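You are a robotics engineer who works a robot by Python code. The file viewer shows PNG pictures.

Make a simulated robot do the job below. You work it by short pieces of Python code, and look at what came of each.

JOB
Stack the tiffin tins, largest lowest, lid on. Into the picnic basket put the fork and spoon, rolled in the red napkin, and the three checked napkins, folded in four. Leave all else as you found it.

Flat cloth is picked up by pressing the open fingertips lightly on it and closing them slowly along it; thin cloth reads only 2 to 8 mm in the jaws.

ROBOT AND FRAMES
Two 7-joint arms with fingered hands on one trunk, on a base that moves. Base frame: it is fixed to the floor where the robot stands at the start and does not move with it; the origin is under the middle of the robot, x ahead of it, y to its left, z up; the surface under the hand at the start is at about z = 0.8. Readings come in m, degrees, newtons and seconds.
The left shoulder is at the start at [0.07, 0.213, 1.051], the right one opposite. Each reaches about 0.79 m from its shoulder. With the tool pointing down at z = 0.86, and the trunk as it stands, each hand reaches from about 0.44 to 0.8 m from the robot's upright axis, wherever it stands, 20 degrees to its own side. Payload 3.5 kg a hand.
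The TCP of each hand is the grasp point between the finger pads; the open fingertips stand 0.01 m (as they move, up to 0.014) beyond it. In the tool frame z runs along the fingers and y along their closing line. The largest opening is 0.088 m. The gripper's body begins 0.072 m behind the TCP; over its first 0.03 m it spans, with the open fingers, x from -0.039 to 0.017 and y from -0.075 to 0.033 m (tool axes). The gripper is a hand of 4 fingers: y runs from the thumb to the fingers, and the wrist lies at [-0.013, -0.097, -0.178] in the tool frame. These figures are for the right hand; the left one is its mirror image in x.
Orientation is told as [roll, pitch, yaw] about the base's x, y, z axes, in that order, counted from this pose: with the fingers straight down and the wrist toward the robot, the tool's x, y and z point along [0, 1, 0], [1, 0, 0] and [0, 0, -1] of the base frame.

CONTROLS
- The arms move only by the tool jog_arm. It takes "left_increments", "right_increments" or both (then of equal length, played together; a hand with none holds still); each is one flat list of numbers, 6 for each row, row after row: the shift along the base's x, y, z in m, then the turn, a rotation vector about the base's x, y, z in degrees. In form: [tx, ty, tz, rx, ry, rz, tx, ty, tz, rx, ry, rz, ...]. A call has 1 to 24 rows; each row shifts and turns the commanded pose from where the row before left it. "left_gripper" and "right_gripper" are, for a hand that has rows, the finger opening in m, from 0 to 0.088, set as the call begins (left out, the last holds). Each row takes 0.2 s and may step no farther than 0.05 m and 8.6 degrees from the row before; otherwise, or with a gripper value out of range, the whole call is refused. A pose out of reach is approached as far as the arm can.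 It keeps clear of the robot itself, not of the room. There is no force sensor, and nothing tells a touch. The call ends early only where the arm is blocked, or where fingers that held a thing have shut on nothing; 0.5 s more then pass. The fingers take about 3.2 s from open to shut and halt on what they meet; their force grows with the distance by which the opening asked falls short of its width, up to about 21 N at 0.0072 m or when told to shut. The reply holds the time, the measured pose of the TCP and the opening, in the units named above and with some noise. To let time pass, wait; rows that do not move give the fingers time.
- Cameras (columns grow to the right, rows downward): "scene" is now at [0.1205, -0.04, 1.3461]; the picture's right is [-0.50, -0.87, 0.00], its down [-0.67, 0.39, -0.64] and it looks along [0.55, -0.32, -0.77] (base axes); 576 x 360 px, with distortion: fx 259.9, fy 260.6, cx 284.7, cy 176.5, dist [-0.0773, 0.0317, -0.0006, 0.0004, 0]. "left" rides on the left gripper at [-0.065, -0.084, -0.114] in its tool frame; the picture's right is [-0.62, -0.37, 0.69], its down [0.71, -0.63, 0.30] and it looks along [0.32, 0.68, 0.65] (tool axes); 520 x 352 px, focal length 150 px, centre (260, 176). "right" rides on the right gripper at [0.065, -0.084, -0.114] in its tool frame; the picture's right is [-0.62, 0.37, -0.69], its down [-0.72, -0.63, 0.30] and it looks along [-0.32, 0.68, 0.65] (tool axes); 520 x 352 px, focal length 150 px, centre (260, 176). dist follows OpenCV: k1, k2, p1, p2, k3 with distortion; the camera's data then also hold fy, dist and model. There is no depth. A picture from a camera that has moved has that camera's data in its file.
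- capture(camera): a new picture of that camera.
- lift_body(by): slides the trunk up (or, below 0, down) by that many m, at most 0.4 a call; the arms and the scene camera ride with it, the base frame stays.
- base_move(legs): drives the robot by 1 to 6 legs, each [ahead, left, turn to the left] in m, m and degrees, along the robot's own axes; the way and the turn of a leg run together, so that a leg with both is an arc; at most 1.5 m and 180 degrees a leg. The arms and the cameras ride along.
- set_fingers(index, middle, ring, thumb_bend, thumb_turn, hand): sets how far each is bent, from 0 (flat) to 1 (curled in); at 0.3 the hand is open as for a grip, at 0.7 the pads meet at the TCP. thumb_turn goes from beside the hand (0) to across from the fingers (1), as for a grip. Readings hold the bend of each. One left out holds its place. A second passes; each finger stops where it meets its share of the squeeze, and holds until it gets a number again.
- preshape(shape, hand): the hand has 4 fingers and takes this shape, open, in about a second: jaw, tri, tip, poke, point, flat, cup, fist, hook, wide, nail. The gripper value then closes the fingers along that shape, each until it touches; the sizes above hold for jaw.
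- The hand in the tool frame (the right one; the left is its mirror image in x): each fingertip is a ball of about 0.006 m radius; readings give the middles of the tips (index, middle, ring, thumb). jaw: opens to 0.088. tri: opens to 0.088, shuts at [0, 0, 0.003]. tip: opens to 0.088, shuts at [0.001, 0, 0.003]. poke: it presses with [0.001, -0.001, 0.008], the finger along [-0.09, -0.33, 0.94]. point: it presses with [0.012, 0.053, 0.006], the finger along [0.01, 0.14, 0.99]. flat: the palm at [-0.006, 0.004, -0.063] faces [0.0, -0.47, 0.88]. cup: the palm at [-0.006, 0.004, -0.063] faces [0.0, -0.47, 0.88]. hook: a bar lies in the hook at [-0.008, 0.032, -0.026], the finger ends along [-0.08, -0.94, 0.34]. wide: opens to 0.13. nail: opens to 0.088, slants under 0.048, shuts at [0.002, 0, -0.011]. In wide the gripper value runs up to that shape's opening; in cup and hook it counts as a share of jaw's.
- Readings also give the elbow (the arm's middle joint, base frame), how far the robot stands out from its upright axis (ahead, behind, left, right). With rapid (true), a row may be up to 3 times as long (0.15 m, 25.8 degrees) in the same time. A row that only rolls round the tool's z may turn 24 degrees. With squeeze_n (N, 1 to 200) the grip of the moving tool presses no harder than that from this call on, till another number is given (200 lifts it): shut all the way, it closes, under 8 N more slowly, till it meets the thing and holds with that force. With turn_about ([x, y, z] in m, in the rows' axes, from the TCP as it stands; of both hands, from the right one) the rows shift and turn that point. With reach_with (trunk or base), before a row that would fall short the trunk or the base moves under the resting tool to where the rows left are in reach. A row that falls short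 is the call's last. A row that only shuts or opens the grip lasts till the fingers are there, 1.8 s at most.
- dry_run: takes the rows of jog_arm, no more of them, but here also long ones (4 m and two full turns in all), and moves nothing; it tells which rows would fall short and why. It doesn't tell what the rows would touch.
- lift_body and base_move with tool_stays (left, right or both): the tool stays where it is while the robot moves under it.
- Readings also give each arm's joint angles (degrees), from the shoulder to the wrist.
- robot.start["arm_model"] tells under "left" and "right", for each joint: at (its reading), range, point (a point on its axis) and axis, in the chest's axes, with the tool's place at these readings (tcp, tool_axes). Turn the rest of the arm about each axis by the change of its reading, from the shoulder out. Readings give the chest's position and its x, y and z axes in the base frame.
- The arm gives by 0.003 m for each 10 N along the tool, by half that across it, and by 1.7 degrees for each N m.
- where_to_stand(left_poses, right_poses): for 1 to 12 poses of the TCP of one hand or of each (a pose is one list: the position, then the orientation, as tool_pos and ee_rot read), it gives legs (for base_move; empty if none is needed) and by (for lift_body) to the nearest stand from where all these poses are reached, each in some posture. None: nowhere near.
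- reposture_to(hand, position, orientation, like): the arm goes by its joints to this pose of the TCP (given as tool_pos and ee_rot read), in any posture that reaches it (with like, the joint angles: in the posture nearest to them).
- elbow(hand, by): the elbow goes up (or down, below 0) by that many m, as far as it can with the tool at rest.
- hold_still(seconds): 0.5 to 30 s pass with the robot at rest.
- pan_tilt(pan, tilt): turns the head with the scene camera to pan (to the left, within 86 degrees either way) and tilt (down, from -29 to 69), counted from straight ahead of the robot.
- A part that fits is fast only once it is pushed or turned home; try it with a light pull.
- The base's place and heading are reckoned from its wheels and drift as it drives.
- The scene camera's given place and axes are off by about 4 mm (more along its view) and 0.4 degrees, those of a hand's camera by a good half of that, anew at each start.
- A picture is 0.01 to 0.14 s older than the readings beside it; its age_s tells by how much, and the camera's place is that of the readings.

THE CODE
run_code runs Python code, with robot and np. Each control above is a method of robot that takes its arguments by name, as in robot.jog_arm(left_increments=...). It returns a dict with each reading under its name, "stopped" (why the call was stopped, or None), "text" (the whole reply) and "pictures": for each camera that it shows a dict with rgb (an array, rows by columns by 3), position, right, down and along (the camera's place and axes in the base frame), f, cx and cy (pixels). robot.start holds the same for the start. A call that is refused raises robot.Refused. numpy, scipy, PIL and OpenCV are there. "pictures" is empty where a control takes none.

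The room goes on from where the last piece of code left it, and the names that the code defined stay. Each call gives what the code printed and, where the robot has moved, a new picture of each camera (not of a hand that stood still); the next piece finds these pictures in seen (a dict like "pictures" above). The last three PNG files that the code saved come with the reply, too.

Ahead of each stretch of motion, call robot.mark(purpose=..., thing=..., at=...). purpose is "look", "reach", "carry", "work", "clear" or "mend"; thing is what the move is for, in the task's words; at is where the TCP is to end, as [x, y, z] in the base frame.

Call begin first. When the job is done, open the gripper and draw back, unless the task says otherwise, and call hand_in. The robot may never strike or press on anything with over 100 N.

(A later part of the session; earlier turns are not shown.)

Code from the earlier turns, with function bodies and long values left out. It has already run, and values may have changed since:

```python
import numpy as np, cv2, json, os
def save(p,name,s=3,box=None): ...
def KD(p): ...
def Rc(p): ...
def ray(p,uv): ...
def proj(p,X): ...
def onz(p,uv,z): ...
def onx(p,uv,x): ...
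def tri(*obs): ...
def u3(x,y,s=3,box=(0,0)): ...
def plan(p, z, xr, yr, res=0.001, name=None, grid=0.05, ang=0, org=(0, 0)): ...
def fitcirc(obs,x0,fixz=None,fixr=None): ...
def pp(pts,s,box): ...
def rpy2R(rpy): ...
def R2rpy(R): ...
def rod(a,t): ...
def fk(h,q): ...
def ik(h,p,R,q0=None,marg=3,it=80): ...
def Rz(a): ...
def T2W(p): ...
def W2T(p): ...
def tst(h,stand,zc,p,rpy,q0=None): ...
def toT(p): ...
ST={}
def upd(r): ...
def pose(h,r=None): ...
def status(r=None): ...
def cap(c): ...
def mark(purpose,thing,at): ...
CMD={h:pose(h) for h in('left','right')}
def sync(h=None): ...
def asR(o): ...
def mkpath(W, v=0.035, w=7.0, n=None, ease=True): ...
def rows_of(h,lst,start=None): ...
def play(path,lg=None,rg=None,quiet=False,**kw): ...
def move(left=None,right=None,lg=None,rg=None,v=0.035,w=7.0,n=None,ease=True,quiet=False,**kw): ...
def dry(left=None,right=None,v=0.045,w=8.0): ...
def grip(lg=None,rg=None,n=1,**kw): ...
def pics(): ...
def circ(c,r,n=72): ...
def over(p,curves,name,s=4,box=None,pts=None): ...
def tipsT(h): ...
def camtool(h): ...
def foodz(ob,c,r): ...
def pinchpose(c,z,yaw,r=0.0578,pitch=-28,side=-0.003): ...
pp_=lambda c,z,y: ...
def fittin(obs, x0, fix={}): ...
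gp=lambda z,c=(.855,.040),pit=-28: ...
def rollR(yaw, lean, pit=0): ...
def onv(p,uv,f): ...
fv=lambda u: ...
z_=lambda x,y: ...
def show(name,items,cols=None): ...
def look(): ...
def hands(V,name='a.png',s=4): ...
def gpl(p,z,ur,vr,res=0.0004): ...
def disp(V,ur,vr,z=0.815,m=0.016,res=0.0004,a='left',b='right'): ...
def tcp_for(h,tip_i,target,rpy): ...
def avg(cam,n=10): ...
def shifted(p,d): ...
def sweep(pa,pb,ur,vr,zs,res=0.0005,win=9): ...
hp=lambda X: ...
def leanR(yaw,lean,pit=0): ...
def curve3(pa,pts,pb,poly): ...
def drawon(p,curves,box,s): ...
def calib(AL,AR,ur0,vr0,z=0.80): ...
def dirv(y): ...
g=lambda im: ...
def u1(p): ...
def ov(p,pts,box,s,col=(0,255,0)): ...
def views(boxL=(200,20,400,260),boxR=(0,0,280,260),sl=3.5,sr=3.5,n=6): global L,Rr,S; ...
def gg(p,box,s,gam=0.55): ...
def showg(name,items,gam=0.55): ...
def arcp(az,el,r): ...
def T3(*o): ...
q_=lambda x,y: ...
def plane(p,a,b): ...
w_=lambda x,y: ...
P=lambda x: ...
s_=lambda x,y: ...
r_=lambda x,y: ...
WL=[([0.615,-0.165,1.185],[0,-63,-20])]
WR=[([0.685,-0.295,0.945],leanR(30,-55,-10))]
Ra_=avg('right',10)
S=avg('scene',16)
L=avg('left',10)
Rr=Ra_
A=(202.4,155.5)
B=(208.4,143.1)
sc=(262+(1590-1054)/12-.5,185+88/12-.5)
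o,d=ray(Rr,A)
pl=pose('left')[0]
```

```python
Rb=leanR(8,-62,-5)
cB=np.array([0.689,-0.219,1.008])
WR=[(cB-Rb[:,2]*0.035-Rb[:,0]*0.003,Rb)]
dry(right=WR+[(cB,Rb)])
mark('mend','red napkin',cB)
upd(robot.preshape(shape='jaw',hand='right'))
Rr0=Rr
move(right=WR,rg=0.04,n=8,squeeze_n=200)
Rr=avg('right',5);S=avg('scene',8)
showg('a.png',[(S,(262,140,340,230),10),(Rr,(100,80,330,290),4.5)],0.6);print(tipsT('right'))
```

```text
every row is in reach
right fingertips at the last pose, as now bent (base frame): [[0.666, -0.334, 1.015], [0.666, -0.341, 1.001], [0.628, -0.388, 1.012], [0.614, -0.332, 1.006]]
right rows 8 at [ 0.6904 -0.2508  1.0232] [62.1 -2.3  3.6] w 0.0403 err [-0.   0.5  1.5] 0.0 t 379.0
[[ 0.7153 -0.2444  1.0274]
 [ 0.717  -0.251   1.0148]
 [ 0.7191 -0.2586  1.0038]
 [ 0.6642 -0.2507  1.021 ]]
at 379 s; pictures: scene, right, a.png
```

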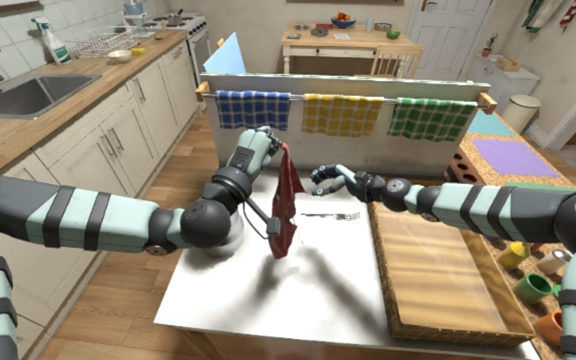

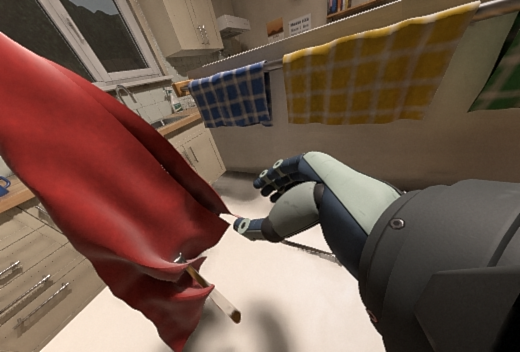

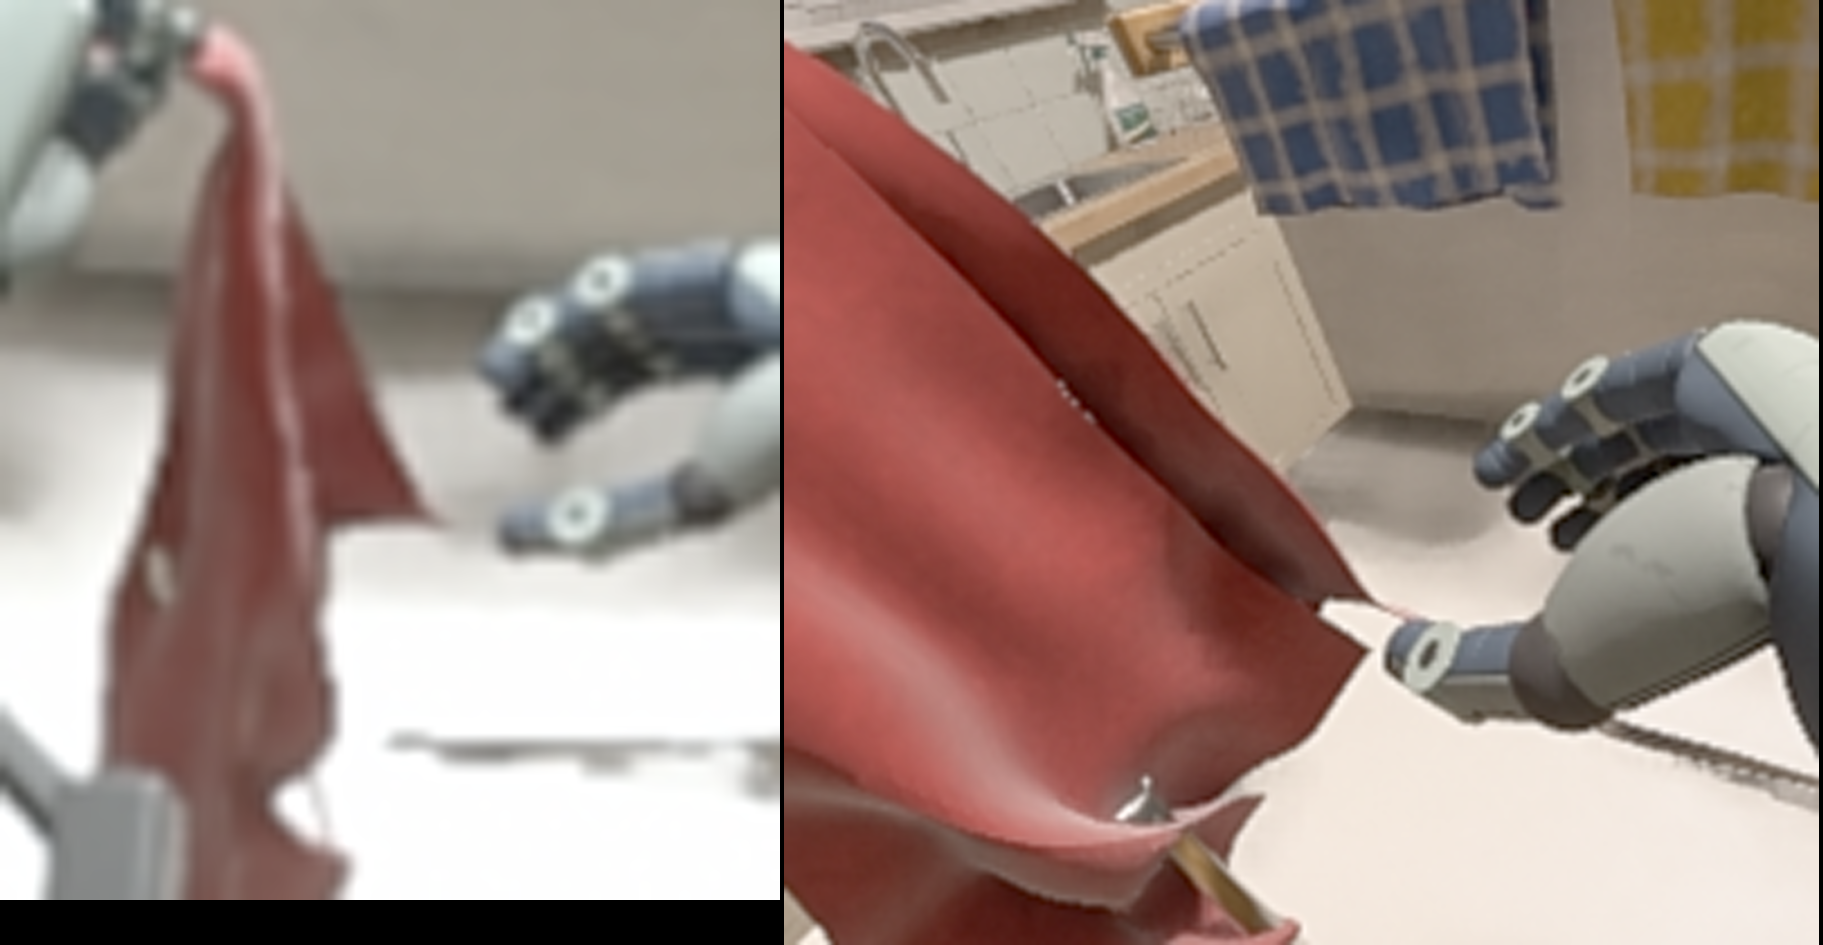

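```python
z_=lambda x,y:(100+(x-784)/4.5-.5,80+y/4.5-.5); y_=lambda x,y:(70+x/7-.5,110+y/7-.5)
pl=pose('left')[0]+[0.005,0,0]
for nm,a,b in(('A',z_(1368,650),y_(930,322)),('B',z_(1425,620),y_(972,235)),('C',z_(1265,795),y_(700,468)),('pleat',z_(1297,928),y_(670,655)),('entry',z_(1140,800),y_(465,320)),('entry2',z_(1178,840),y_(490,405)),('Bfold',z_(1322,603),y_(900,275))):
    X,e_=tri((Rr,a),(Rr0,b));print(nm,X,e_,round(np.linalg.norm(X-pl),3))
showg('a.png',[(Rr,(70,170,270,352),6)],0.5)
```

```text
A [ 0.6873 -0.2013  0.9732] [0.0003, 0.0003] 0.225
B [ 0.6875 -0.2298  0.997 ] [0.0006, 0.0006] 0.21
C [ 0.6443 -0.1905  0.9596] [0.0007, 0.0007] 0.228
pleat [ 0.6251 -0.2096  0.9405] [0.0006, 0.0006] 0.249
entry [ 0.625  -0.191   0.9964] [0.0001, 0.0001] 0.19
entry2 [ 0.6227 -0.1986  0.9862] [0.0007, 0.0007] 0.202
Bfold [ 0.6962 -0.1744  0.9732] [0.0018, 0.0018] 0.225
at 379 s; pictures: a.png
```

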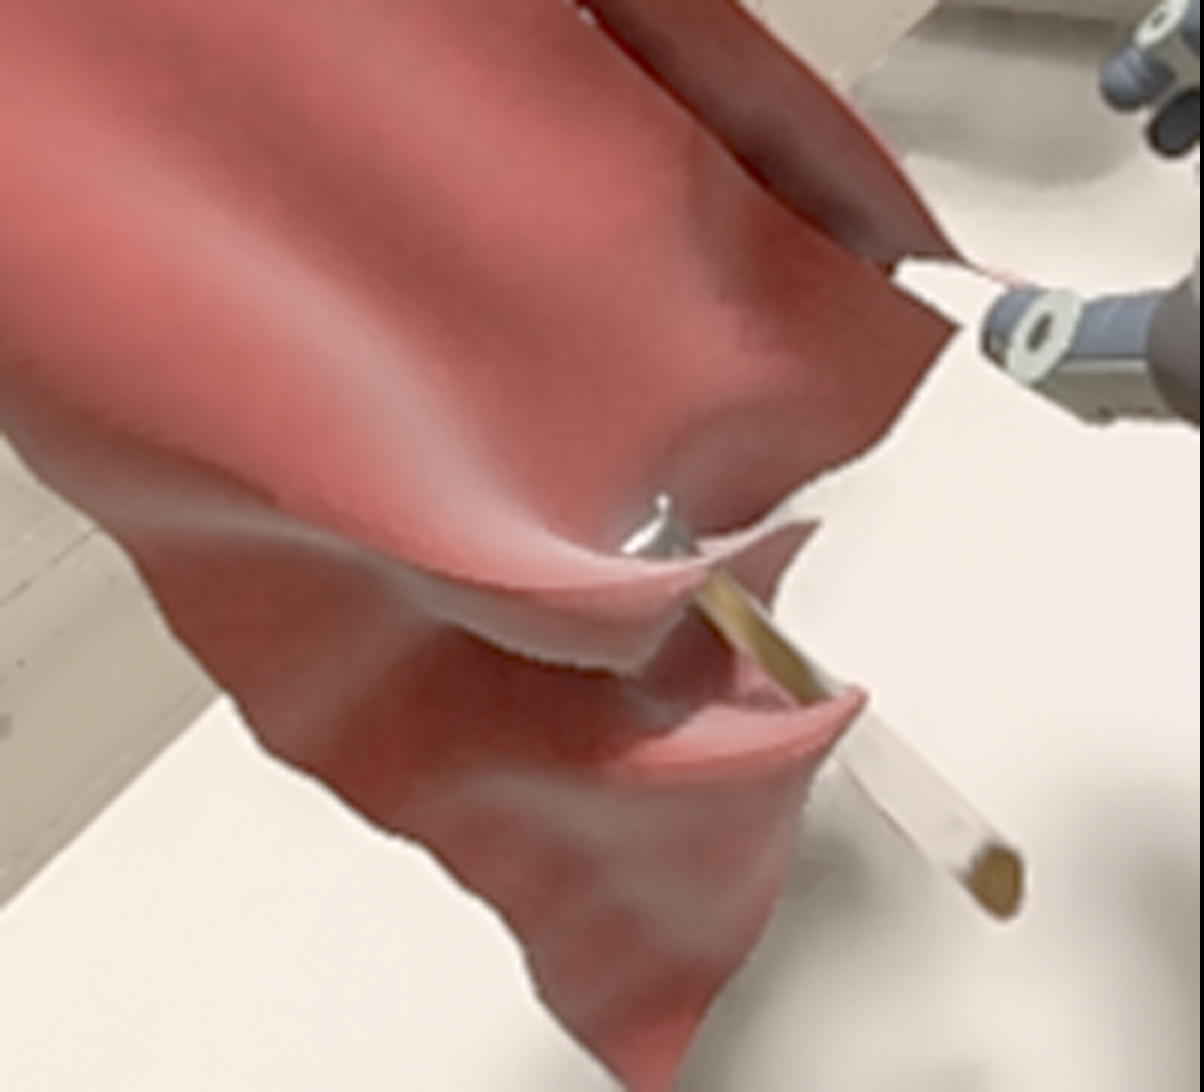

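```python
cB=np.array([0.690,-0.218,1.0045])
mark('mend','red napkin',cB)
move(right=[(cB,Rb)],n=3,rg=0.034,squeeze_n=10)
grip(rg=0.0,squeeze_n=10)
print(ST['right_fingertips'])
Rr=avg('right',5);S=avg('scene',8)
showg('a.png',[(S,(262,140,340,230),10),(Rr,(130,100,330,290),5)],0.6);print(tipsT('right'))
```

```text
right rows 3 at [ 0.6903 -0.2172  1.0053] [62.  -2.3  3.7] w 0.0353 err [0.3 0.8 0.8] 0.2 t 380.2
right rows 1 at [ 0.6903 -0.2172  1.0055] [62.  -2.3  3.7] w 0.0 err [0.3 0.8 1. ] 0.2 t 382.6
[[0.007, -0.001, 0.002], [-0.0082, 0.0003, 0.0036], [-0.0226, -0.0023, -0.0003], [-0.0015, -0.0076, 0.0028]]
[[ 0.6887 -0.2122  1.0107]
 [ 0.691  -0.2178  0.9966]
 [ 0.6895 -0.2281  0.9856]
 [ 0.6827 -0.2159  1.0026]]
at 383 s; pictures: scene, right, a.png
```

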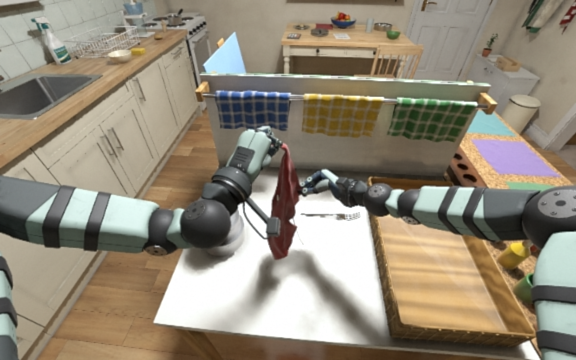

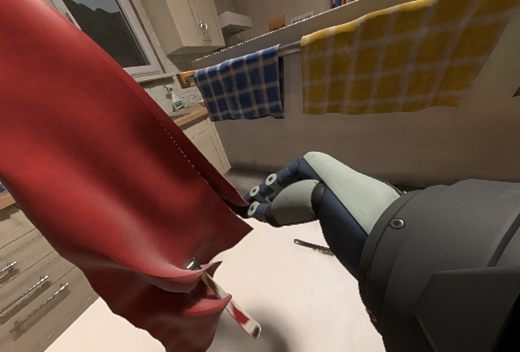

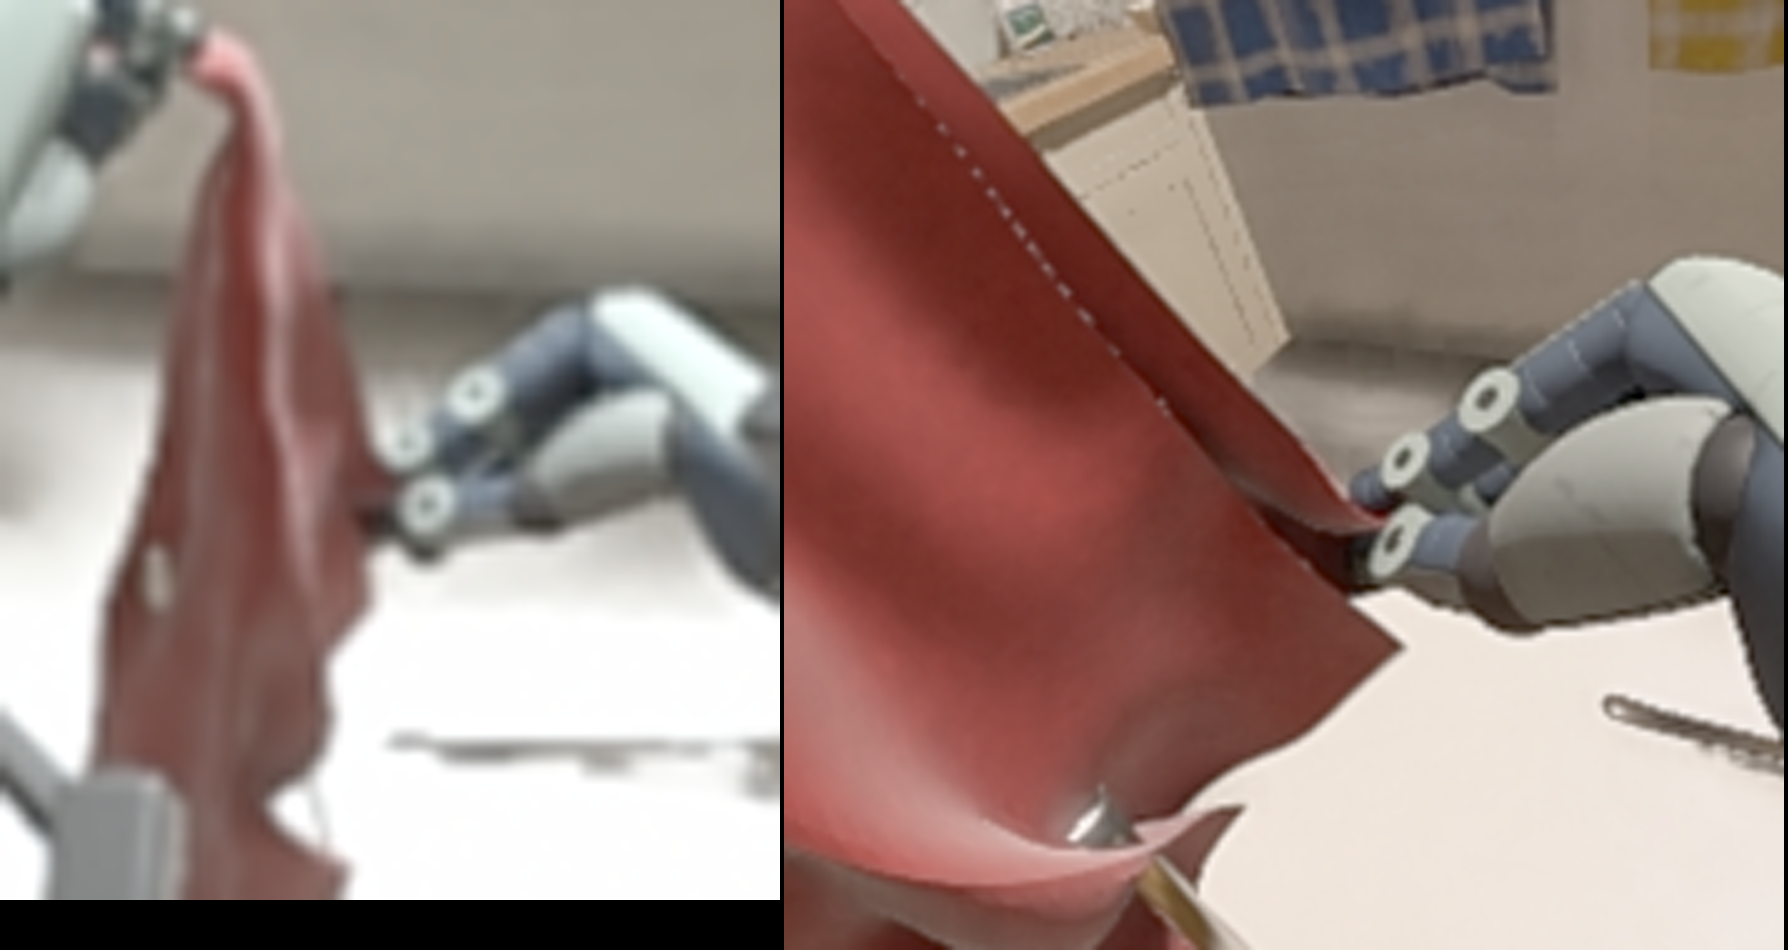

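```python
WL=[([0.635,-0.155,1.17],[0,-62,-20]),([0.66,-0.145,1.145],[0,-60,-22])]
WR=[([0.70,-0.285,1.06],R2rpy(leanR(15,-45,-28))),([0.68,-0.335,1.14],[15,-55,15])]
for a,b in zip(WL,WR): print(np.linalg.norm(np.array(a[0])-b[0]))
dry(left=WL,right=WR)
mark('mend','red napkin',WR[-1][0])
move(left=WL,right=WR,v=0.02,w=6,squeeze_n=10)
S=avg('scene',6);Rr=avg('right',3);L=avg('left',3)
showg('a.png',[(S,(230,110,380,280),6)],0.7);status()
```

```text
0.18227726133558175
0.19111514853616396
every row is in reach
left fingertips at the last pose, as now bent (base frame): [[0.626, -0.268, 1.147], [0.636, -0.253, 1.147], [0.636, -0.24, 1.143], [0.626, -0.26, 1.139]]
right fingertips at the last pose, as now bent (base frame): [[0.61, -0.443, 1.14], [0.617, -0.459, 1.138], [0.616, -0.471, 1.136], [0.609, -0.451, 1.133]]
left rows 13 at [ 0.6608 -0.1463  1.1457] [  0.5 -60.1 -22.5] w 0.0 err [ 0.8 -1.3  0.7] 0.3 t 389.4
right rows 13 at [ 0.6806 -0.3341  1.1411] [ 14.8 -54.8  15.2] w 0.0 err [0.6 0.9 1.1] 0.2 t 389.4
t 389.4 stopped None base [ 0.0771 -0.2227] 0.0 zc 1.1701
  left [ 0.6608 -0.1463  1.1457] [  0.5 -60.1 -22.5] w 0.0 jaw q [119.0, 42.6, 42.5, 122.3, -39.5, 50.2, -92.3] elb [0.36 0.17 1.26]
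  right [ 0.6806 -0.3341  1.1411] [ 14.8 -54.8  15.2] w 0.0 jaw q [135.4, 34.7, 18.3, 115.2, -40.9, 36.7, -61.9] elb [ 0.34 -0.6   1.33]
at 390 s; pictures: scene, right, left, a.png
```

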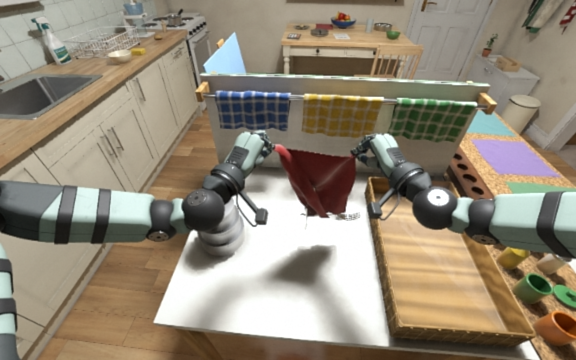

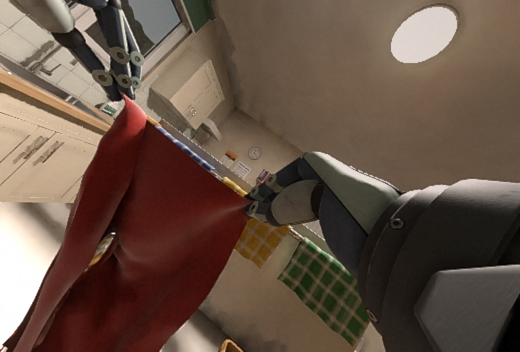

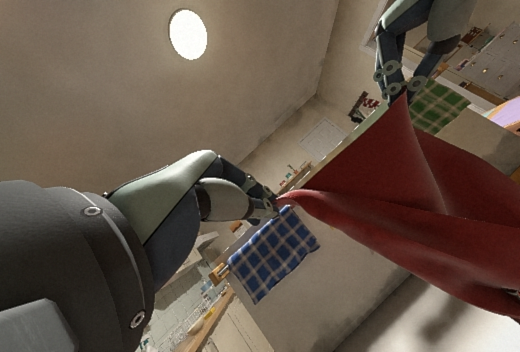

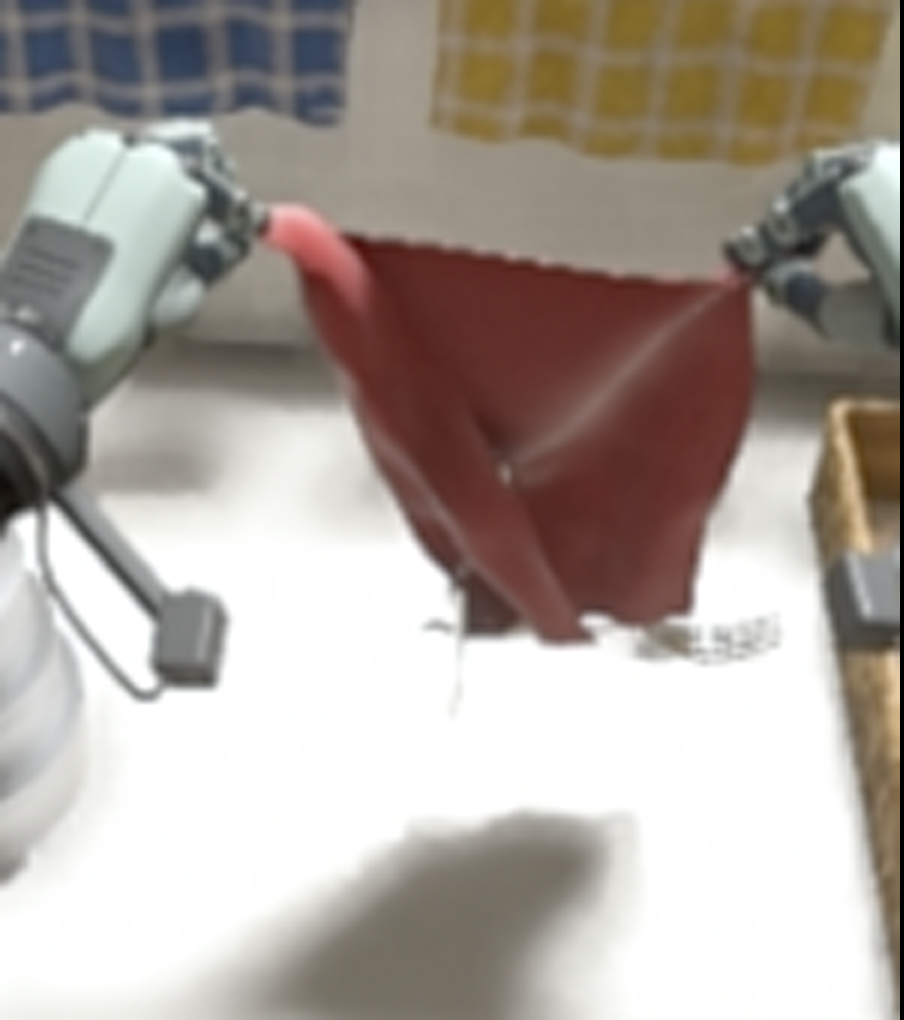

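```python
upd(robot.hold_still(seconds=0.8))
S=avg('scene',16);Rr=avg('right',12);L=avg('left',12)
showg('a.png',[(Rr,(0,80,270,352),4),(S,(270,135,365,235),8.5)],0.5)
showg('b.png',[(L,(260,70,520,352),4)],0.5)
```

```text
at 391 s; pictures: scene, a.png, b.png
```

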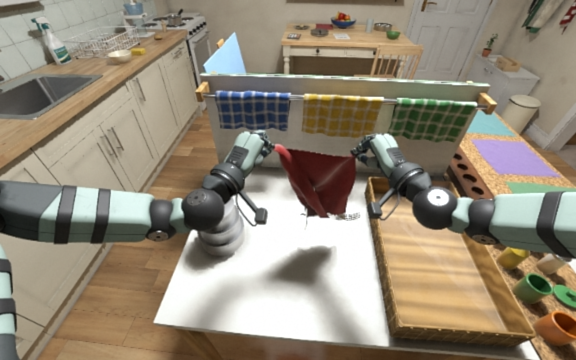

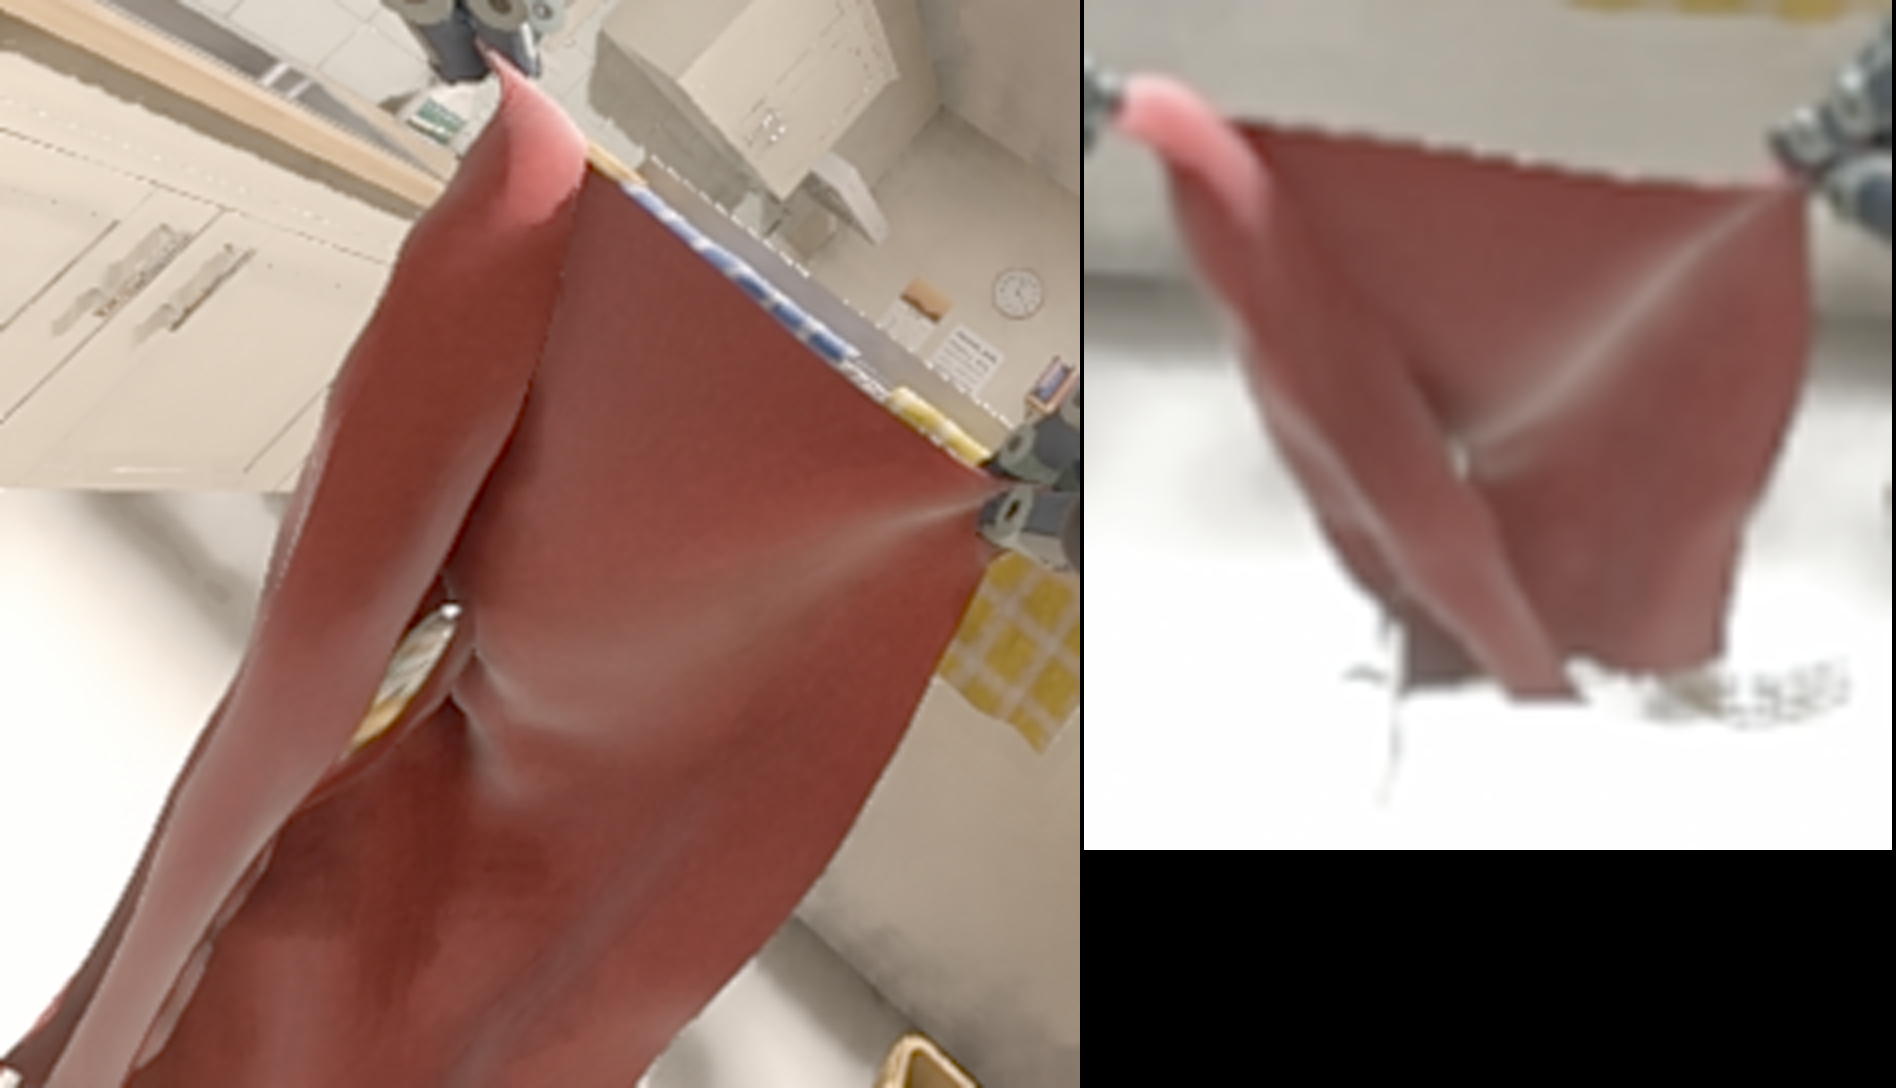

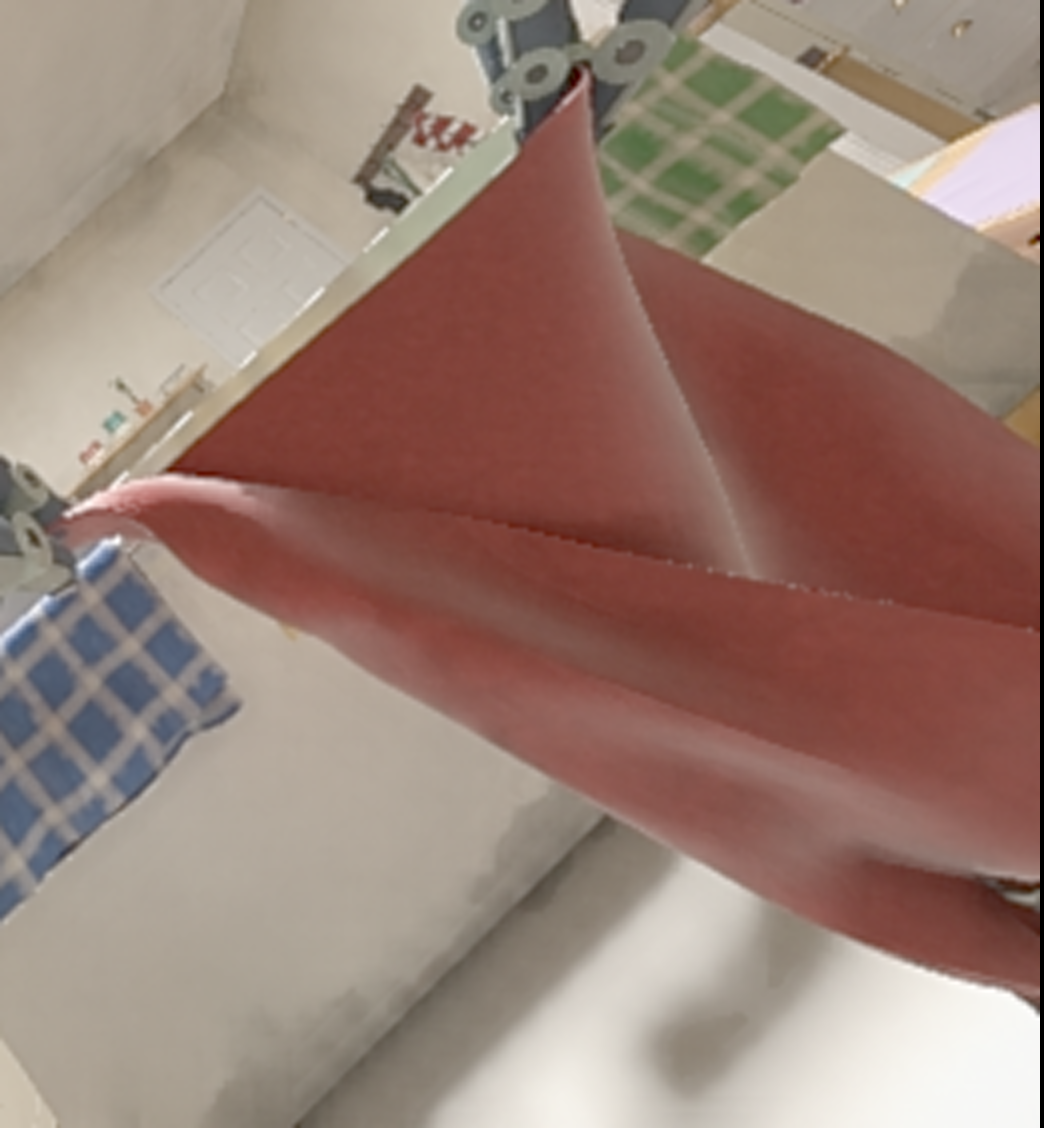

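```python
print('bowl tip',tri((S,(314,187.4)),(Rr,(113.3,230.7))))
WL=[([0.70,-0.145,1.115],[0,-58,-22]),([0.735,-0.17,1.06],[0,-55,-25])]
WR=[([0.67,-0.305,1.165],[12,-57,18]),([0.655,-0.275,1.185],[10,-58,22])]
for a,b in zip(WL,WR): print(np.linalg.norm(np.array(a[0])-b[0]))
dry(left=WL,right=WR)
mark('mend','red napkin',WL[-1][0])
move(left=WL,right=WR,v=0.016,w=6,squeeze_n=10)
S=avg('scene',6);Rr=avg('right',3);L=avg('left',3)
showg('a.png',[(S,(250,110,380,260),6.5),(L,(260,60,520,352),3.4)],0.6);status()
```

```text
bowl tip (array([ 0.6609, -0.2488,  1.0476]), [0.0042, 0.0042])
0.17029386365926402
0.18179658962697842
every row is in reach
left fingertips at the last pose, as now bent (base frame): [[0.695, -0.305, 1.061], [0.706, -0.294, 1.063], [0.707, -0.279, 1.059], [0.695, -0.297, 1.053]]
right fingertips at the last pose, as now bent (base frame): [[0.596, -0.38, 1.184], [0.604, -0.395, 1.184], [0.603, -0.408, 1.182], [0.596, -0.389, 1.178]]
left rows 9 at [ 0.735  -0.1707  1.0613] [  0.3 -55.1 -25.2] w 0.0 err [-0.  -0.7  1.3] 0.2 t 393.5
right rows 9 at [ 0.6568 -0.2743  1.1854] [ 10.  -58.   21.9] w 0.0 err [1.8 0.7 0.4] 0.1 t 393.5
t 393.5 stopped None base [ 0.0771 -0.2227] 0.0 zc 1.1689
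  left [ 0.735  -0.1707  1.0613] [  0.3 -55.1 -25.2] w 0.0 jaw q [107.0, 31.1, 43.0, 99.0, -35.0, 39.8, -80.6] elb [0.41 0.12 1.23]
  right [ 0.6568 -0.2743  1.1854] [ 10.  -58.   21.9] w 0.0 jaw q [141.0, 28.8, 24.1, 119.5, -35.2, 43.1, -58.7] elb [ 0.33 -0.57  1.36]
at 394 s; pictures: scene, right, left, a.png
```

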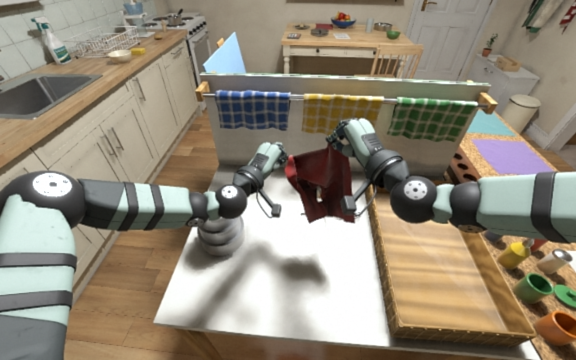

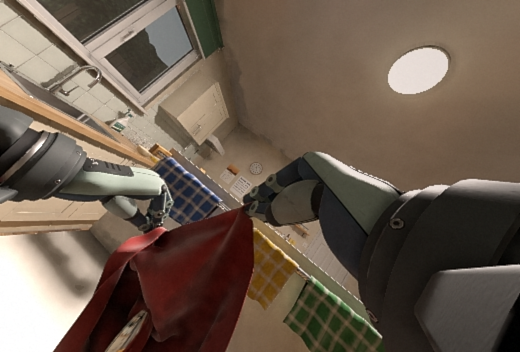

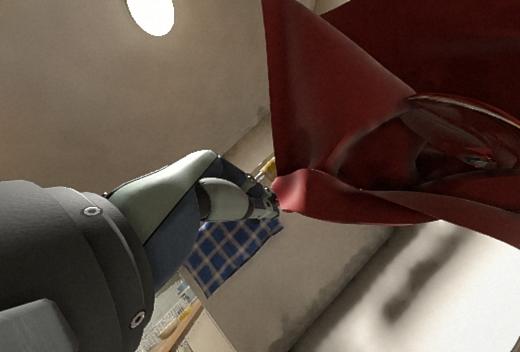

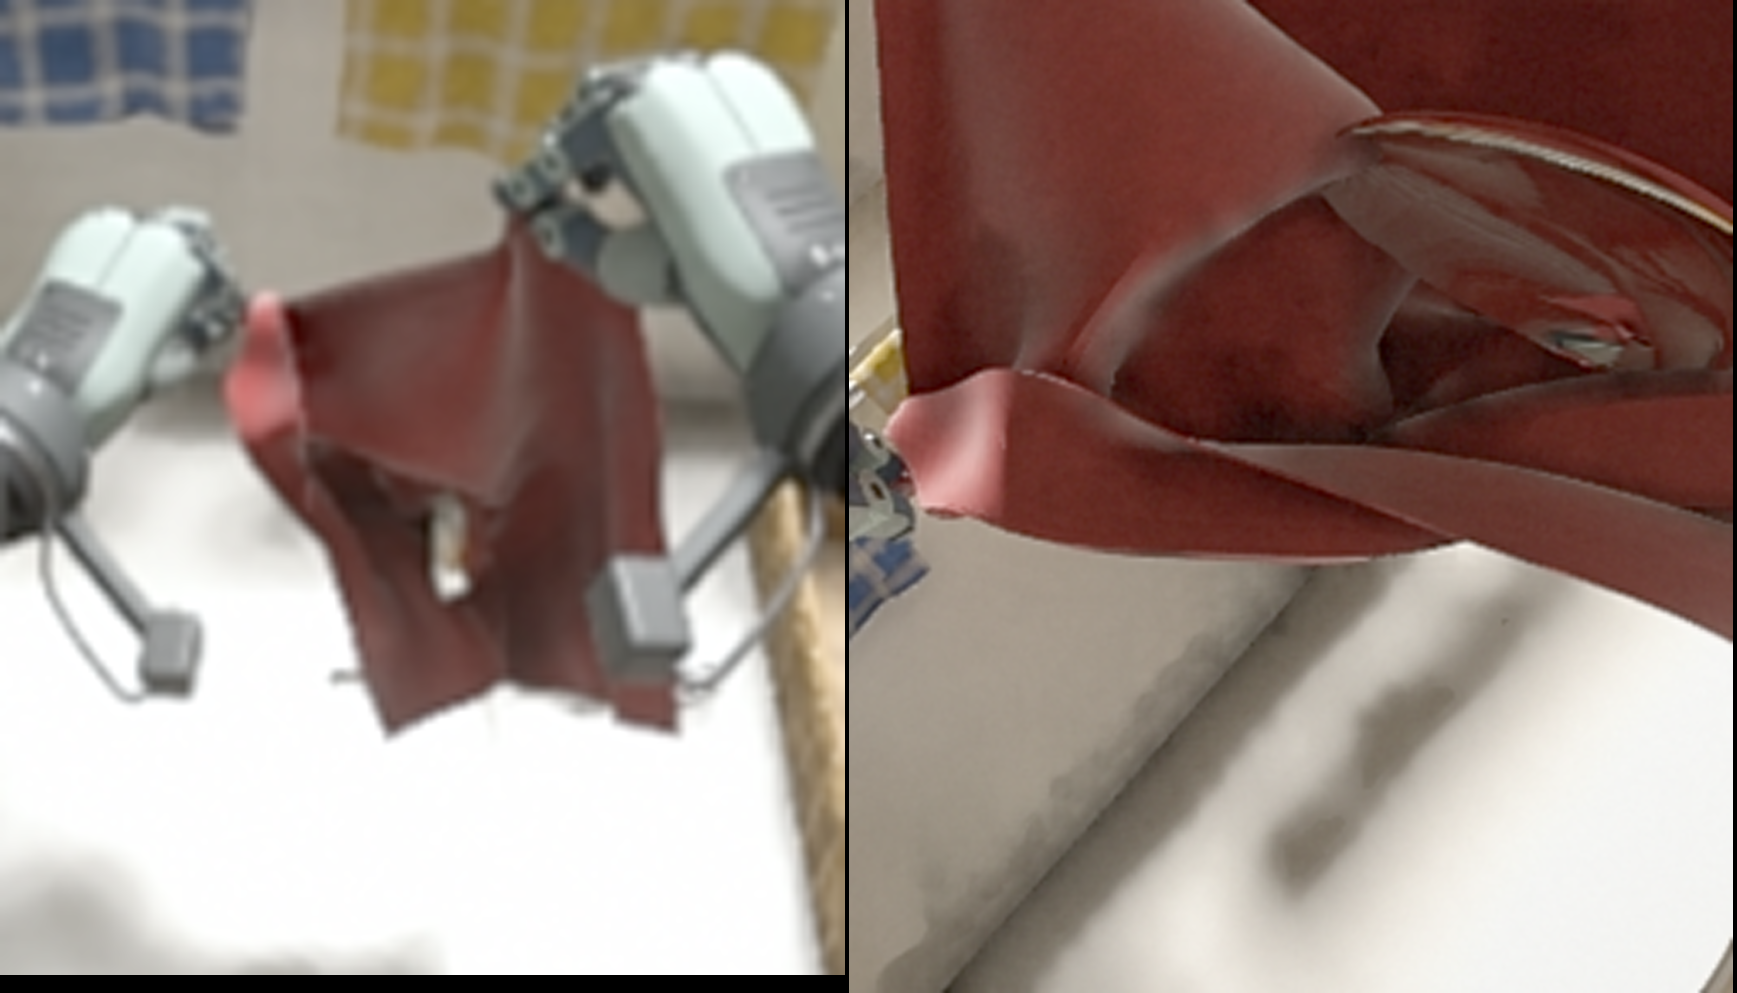

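```python
WL=[([0.742,-0.212,1.022],[0,-42,-42])]
print(np.linalg.norm(np.array(WL[0][0])-CMD['right'][0]))
dry(left=WL)
mark('mend','red napkin',WL[-1][0])
move(left=WL,v=0.016,w=6,squeeze_n=10)
mark('clear','red napkin',[0.70,-0.16,1.06])
grip(lg=0.025,squeeze_n=10)
move(left=[([0.715,-0.16,1.06],[0,-45,-35])],n=4,squeeze_n=10)
upd(robot.hold_still(seconds=1.0))
S=avg('scene',10);Rr=avg('right',4);L=avg('left',4)
showg('a.png',[(S,(250,110,380,260),6.5),(L,(220,0,520,352),3)],0.6);status()
```

```text
0.1952101431790881
every row is in reach
left fingertips at the last pose, as now bent (base frame): [[0.693, -0.348, 1.021], [0.706, -0.341, 1.023], [0.711, -0.325, 1.021], [0.694, -0.338, 1.015]]
left rows 5 at [ 0.7418 -0.2124  1.0241] [ -0.3 -42.2 -42. ] w 0.0 err [-0.2 -0.4  2.1] 0.4 t 396.8
left rows 1 at [ 0.7425 -0.212   1.0219] [ -0.1 -41.9 -42. ] w 0.0269 err [ 0.5  0.  -0.1] 0.1 t 397.9
left rows 4 at [ 0.7161 -0.1607  1.0606] [  0.1 -44.7 -35.2] w 0.0273 err [ 1.1 -0.7  0.6] 0.3 t 399.6
t 400.6 stopped None base [ 0.0771 -0.2227] 0.0 zc 1.1705
  left [ 0.7162 -0.1607  1.0606] [  0.2 -44.7 -35.2] w 0.0273 jaw q [115.1, 36.2, 41.9, 101.0, -20.4, 22.4, -71.5] elb [0.38 0.15 1.26]
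  right [ 0.6555 -0.2743  1.1864] [ 10.  -57.9  22.3] w 0.0 jaw q [140.9, 29.1, 23.9, 119.6, -35.8, 42.5, -59.2] elb [ 0.33 -0.57  1.36]
at 401 s; pictures: scene, left, a.png
```

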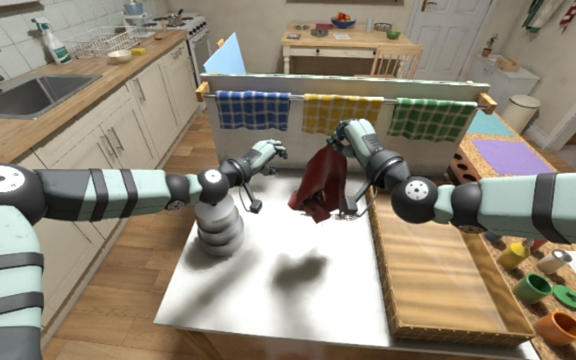

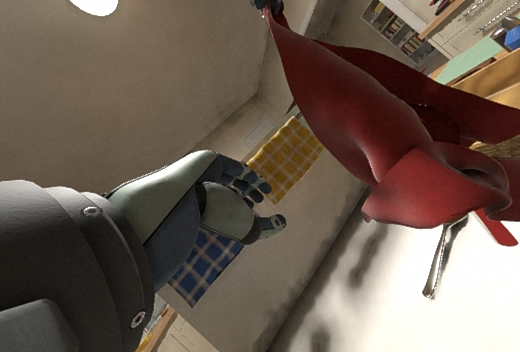

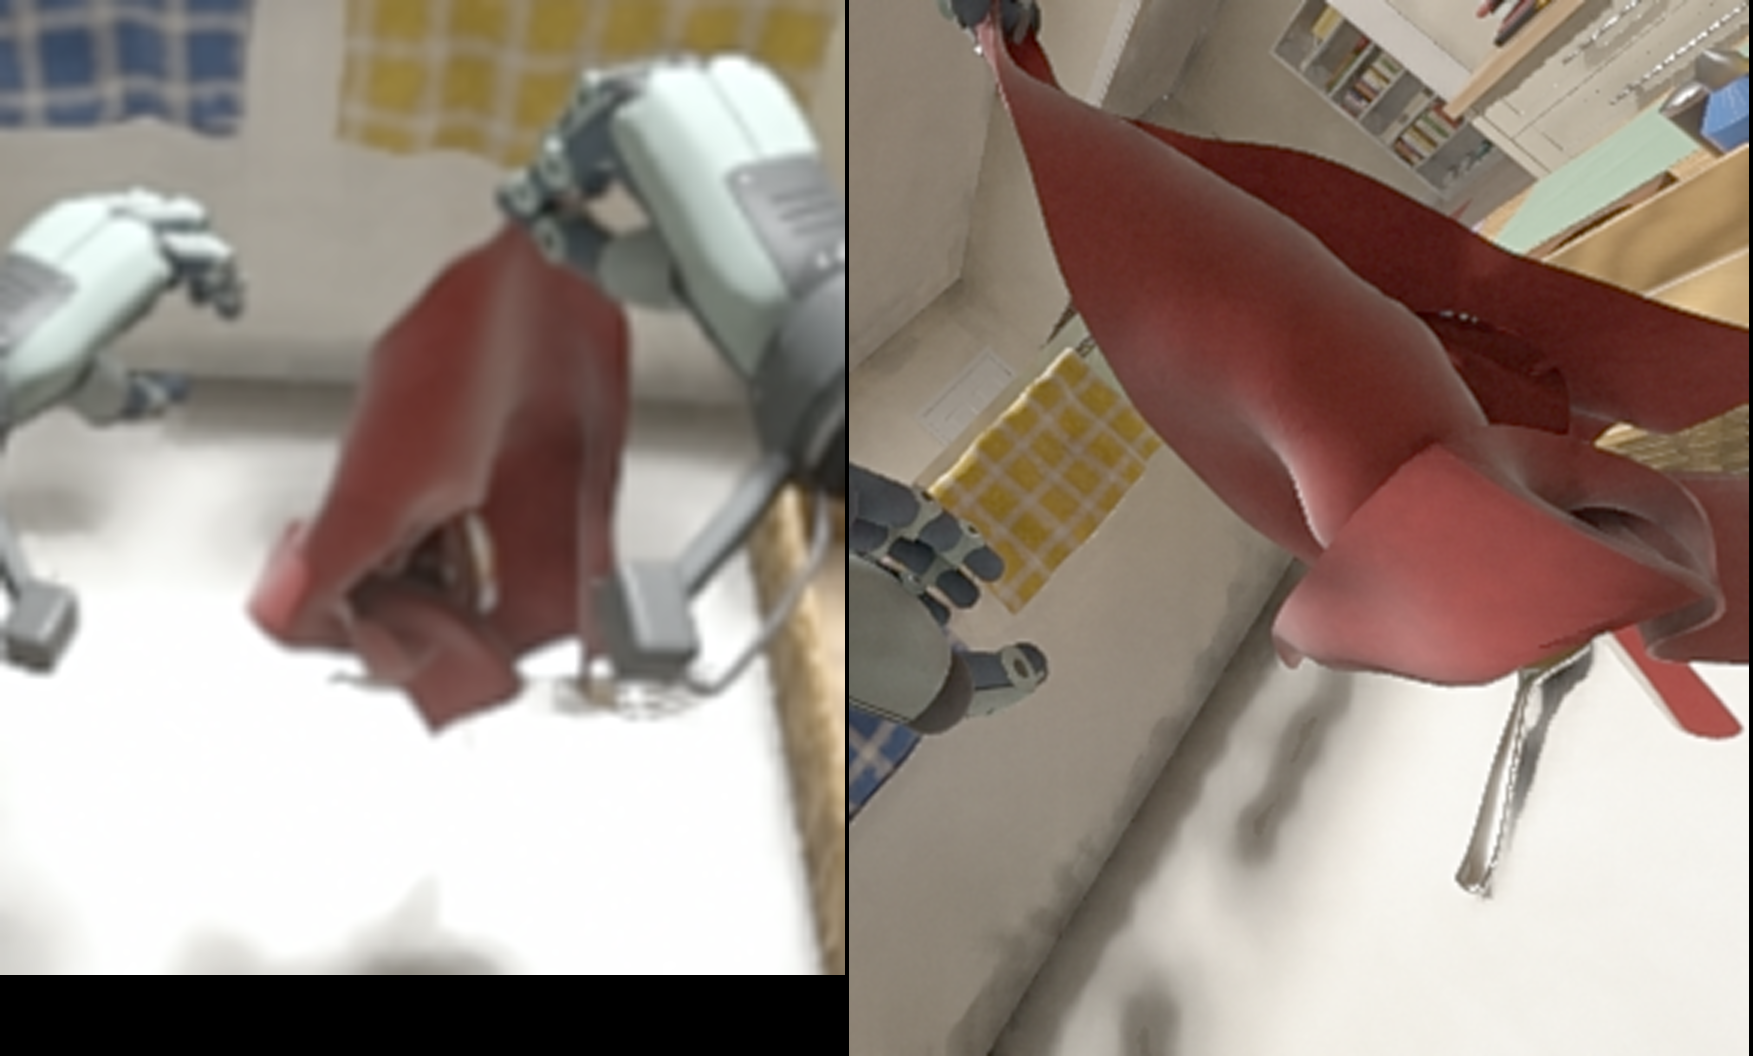

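```python
S=avg('scene',24);Rr=avg('right',16);L=avg('left',20)
showg('a.png',[(S,(290,170,350,230),16),(Rr,(60,200,260,352),4.8)],0.5)
showg('b.png',[(L,(380,70,520,260),6)],0.4)
print(L['position'],Rr['position'])
```

```text
[ 0.5646 -0.1339  1.0822] [ 0.5004 -0.2903  1.1824]
at 401 s; pictures: a.png, b.png
```

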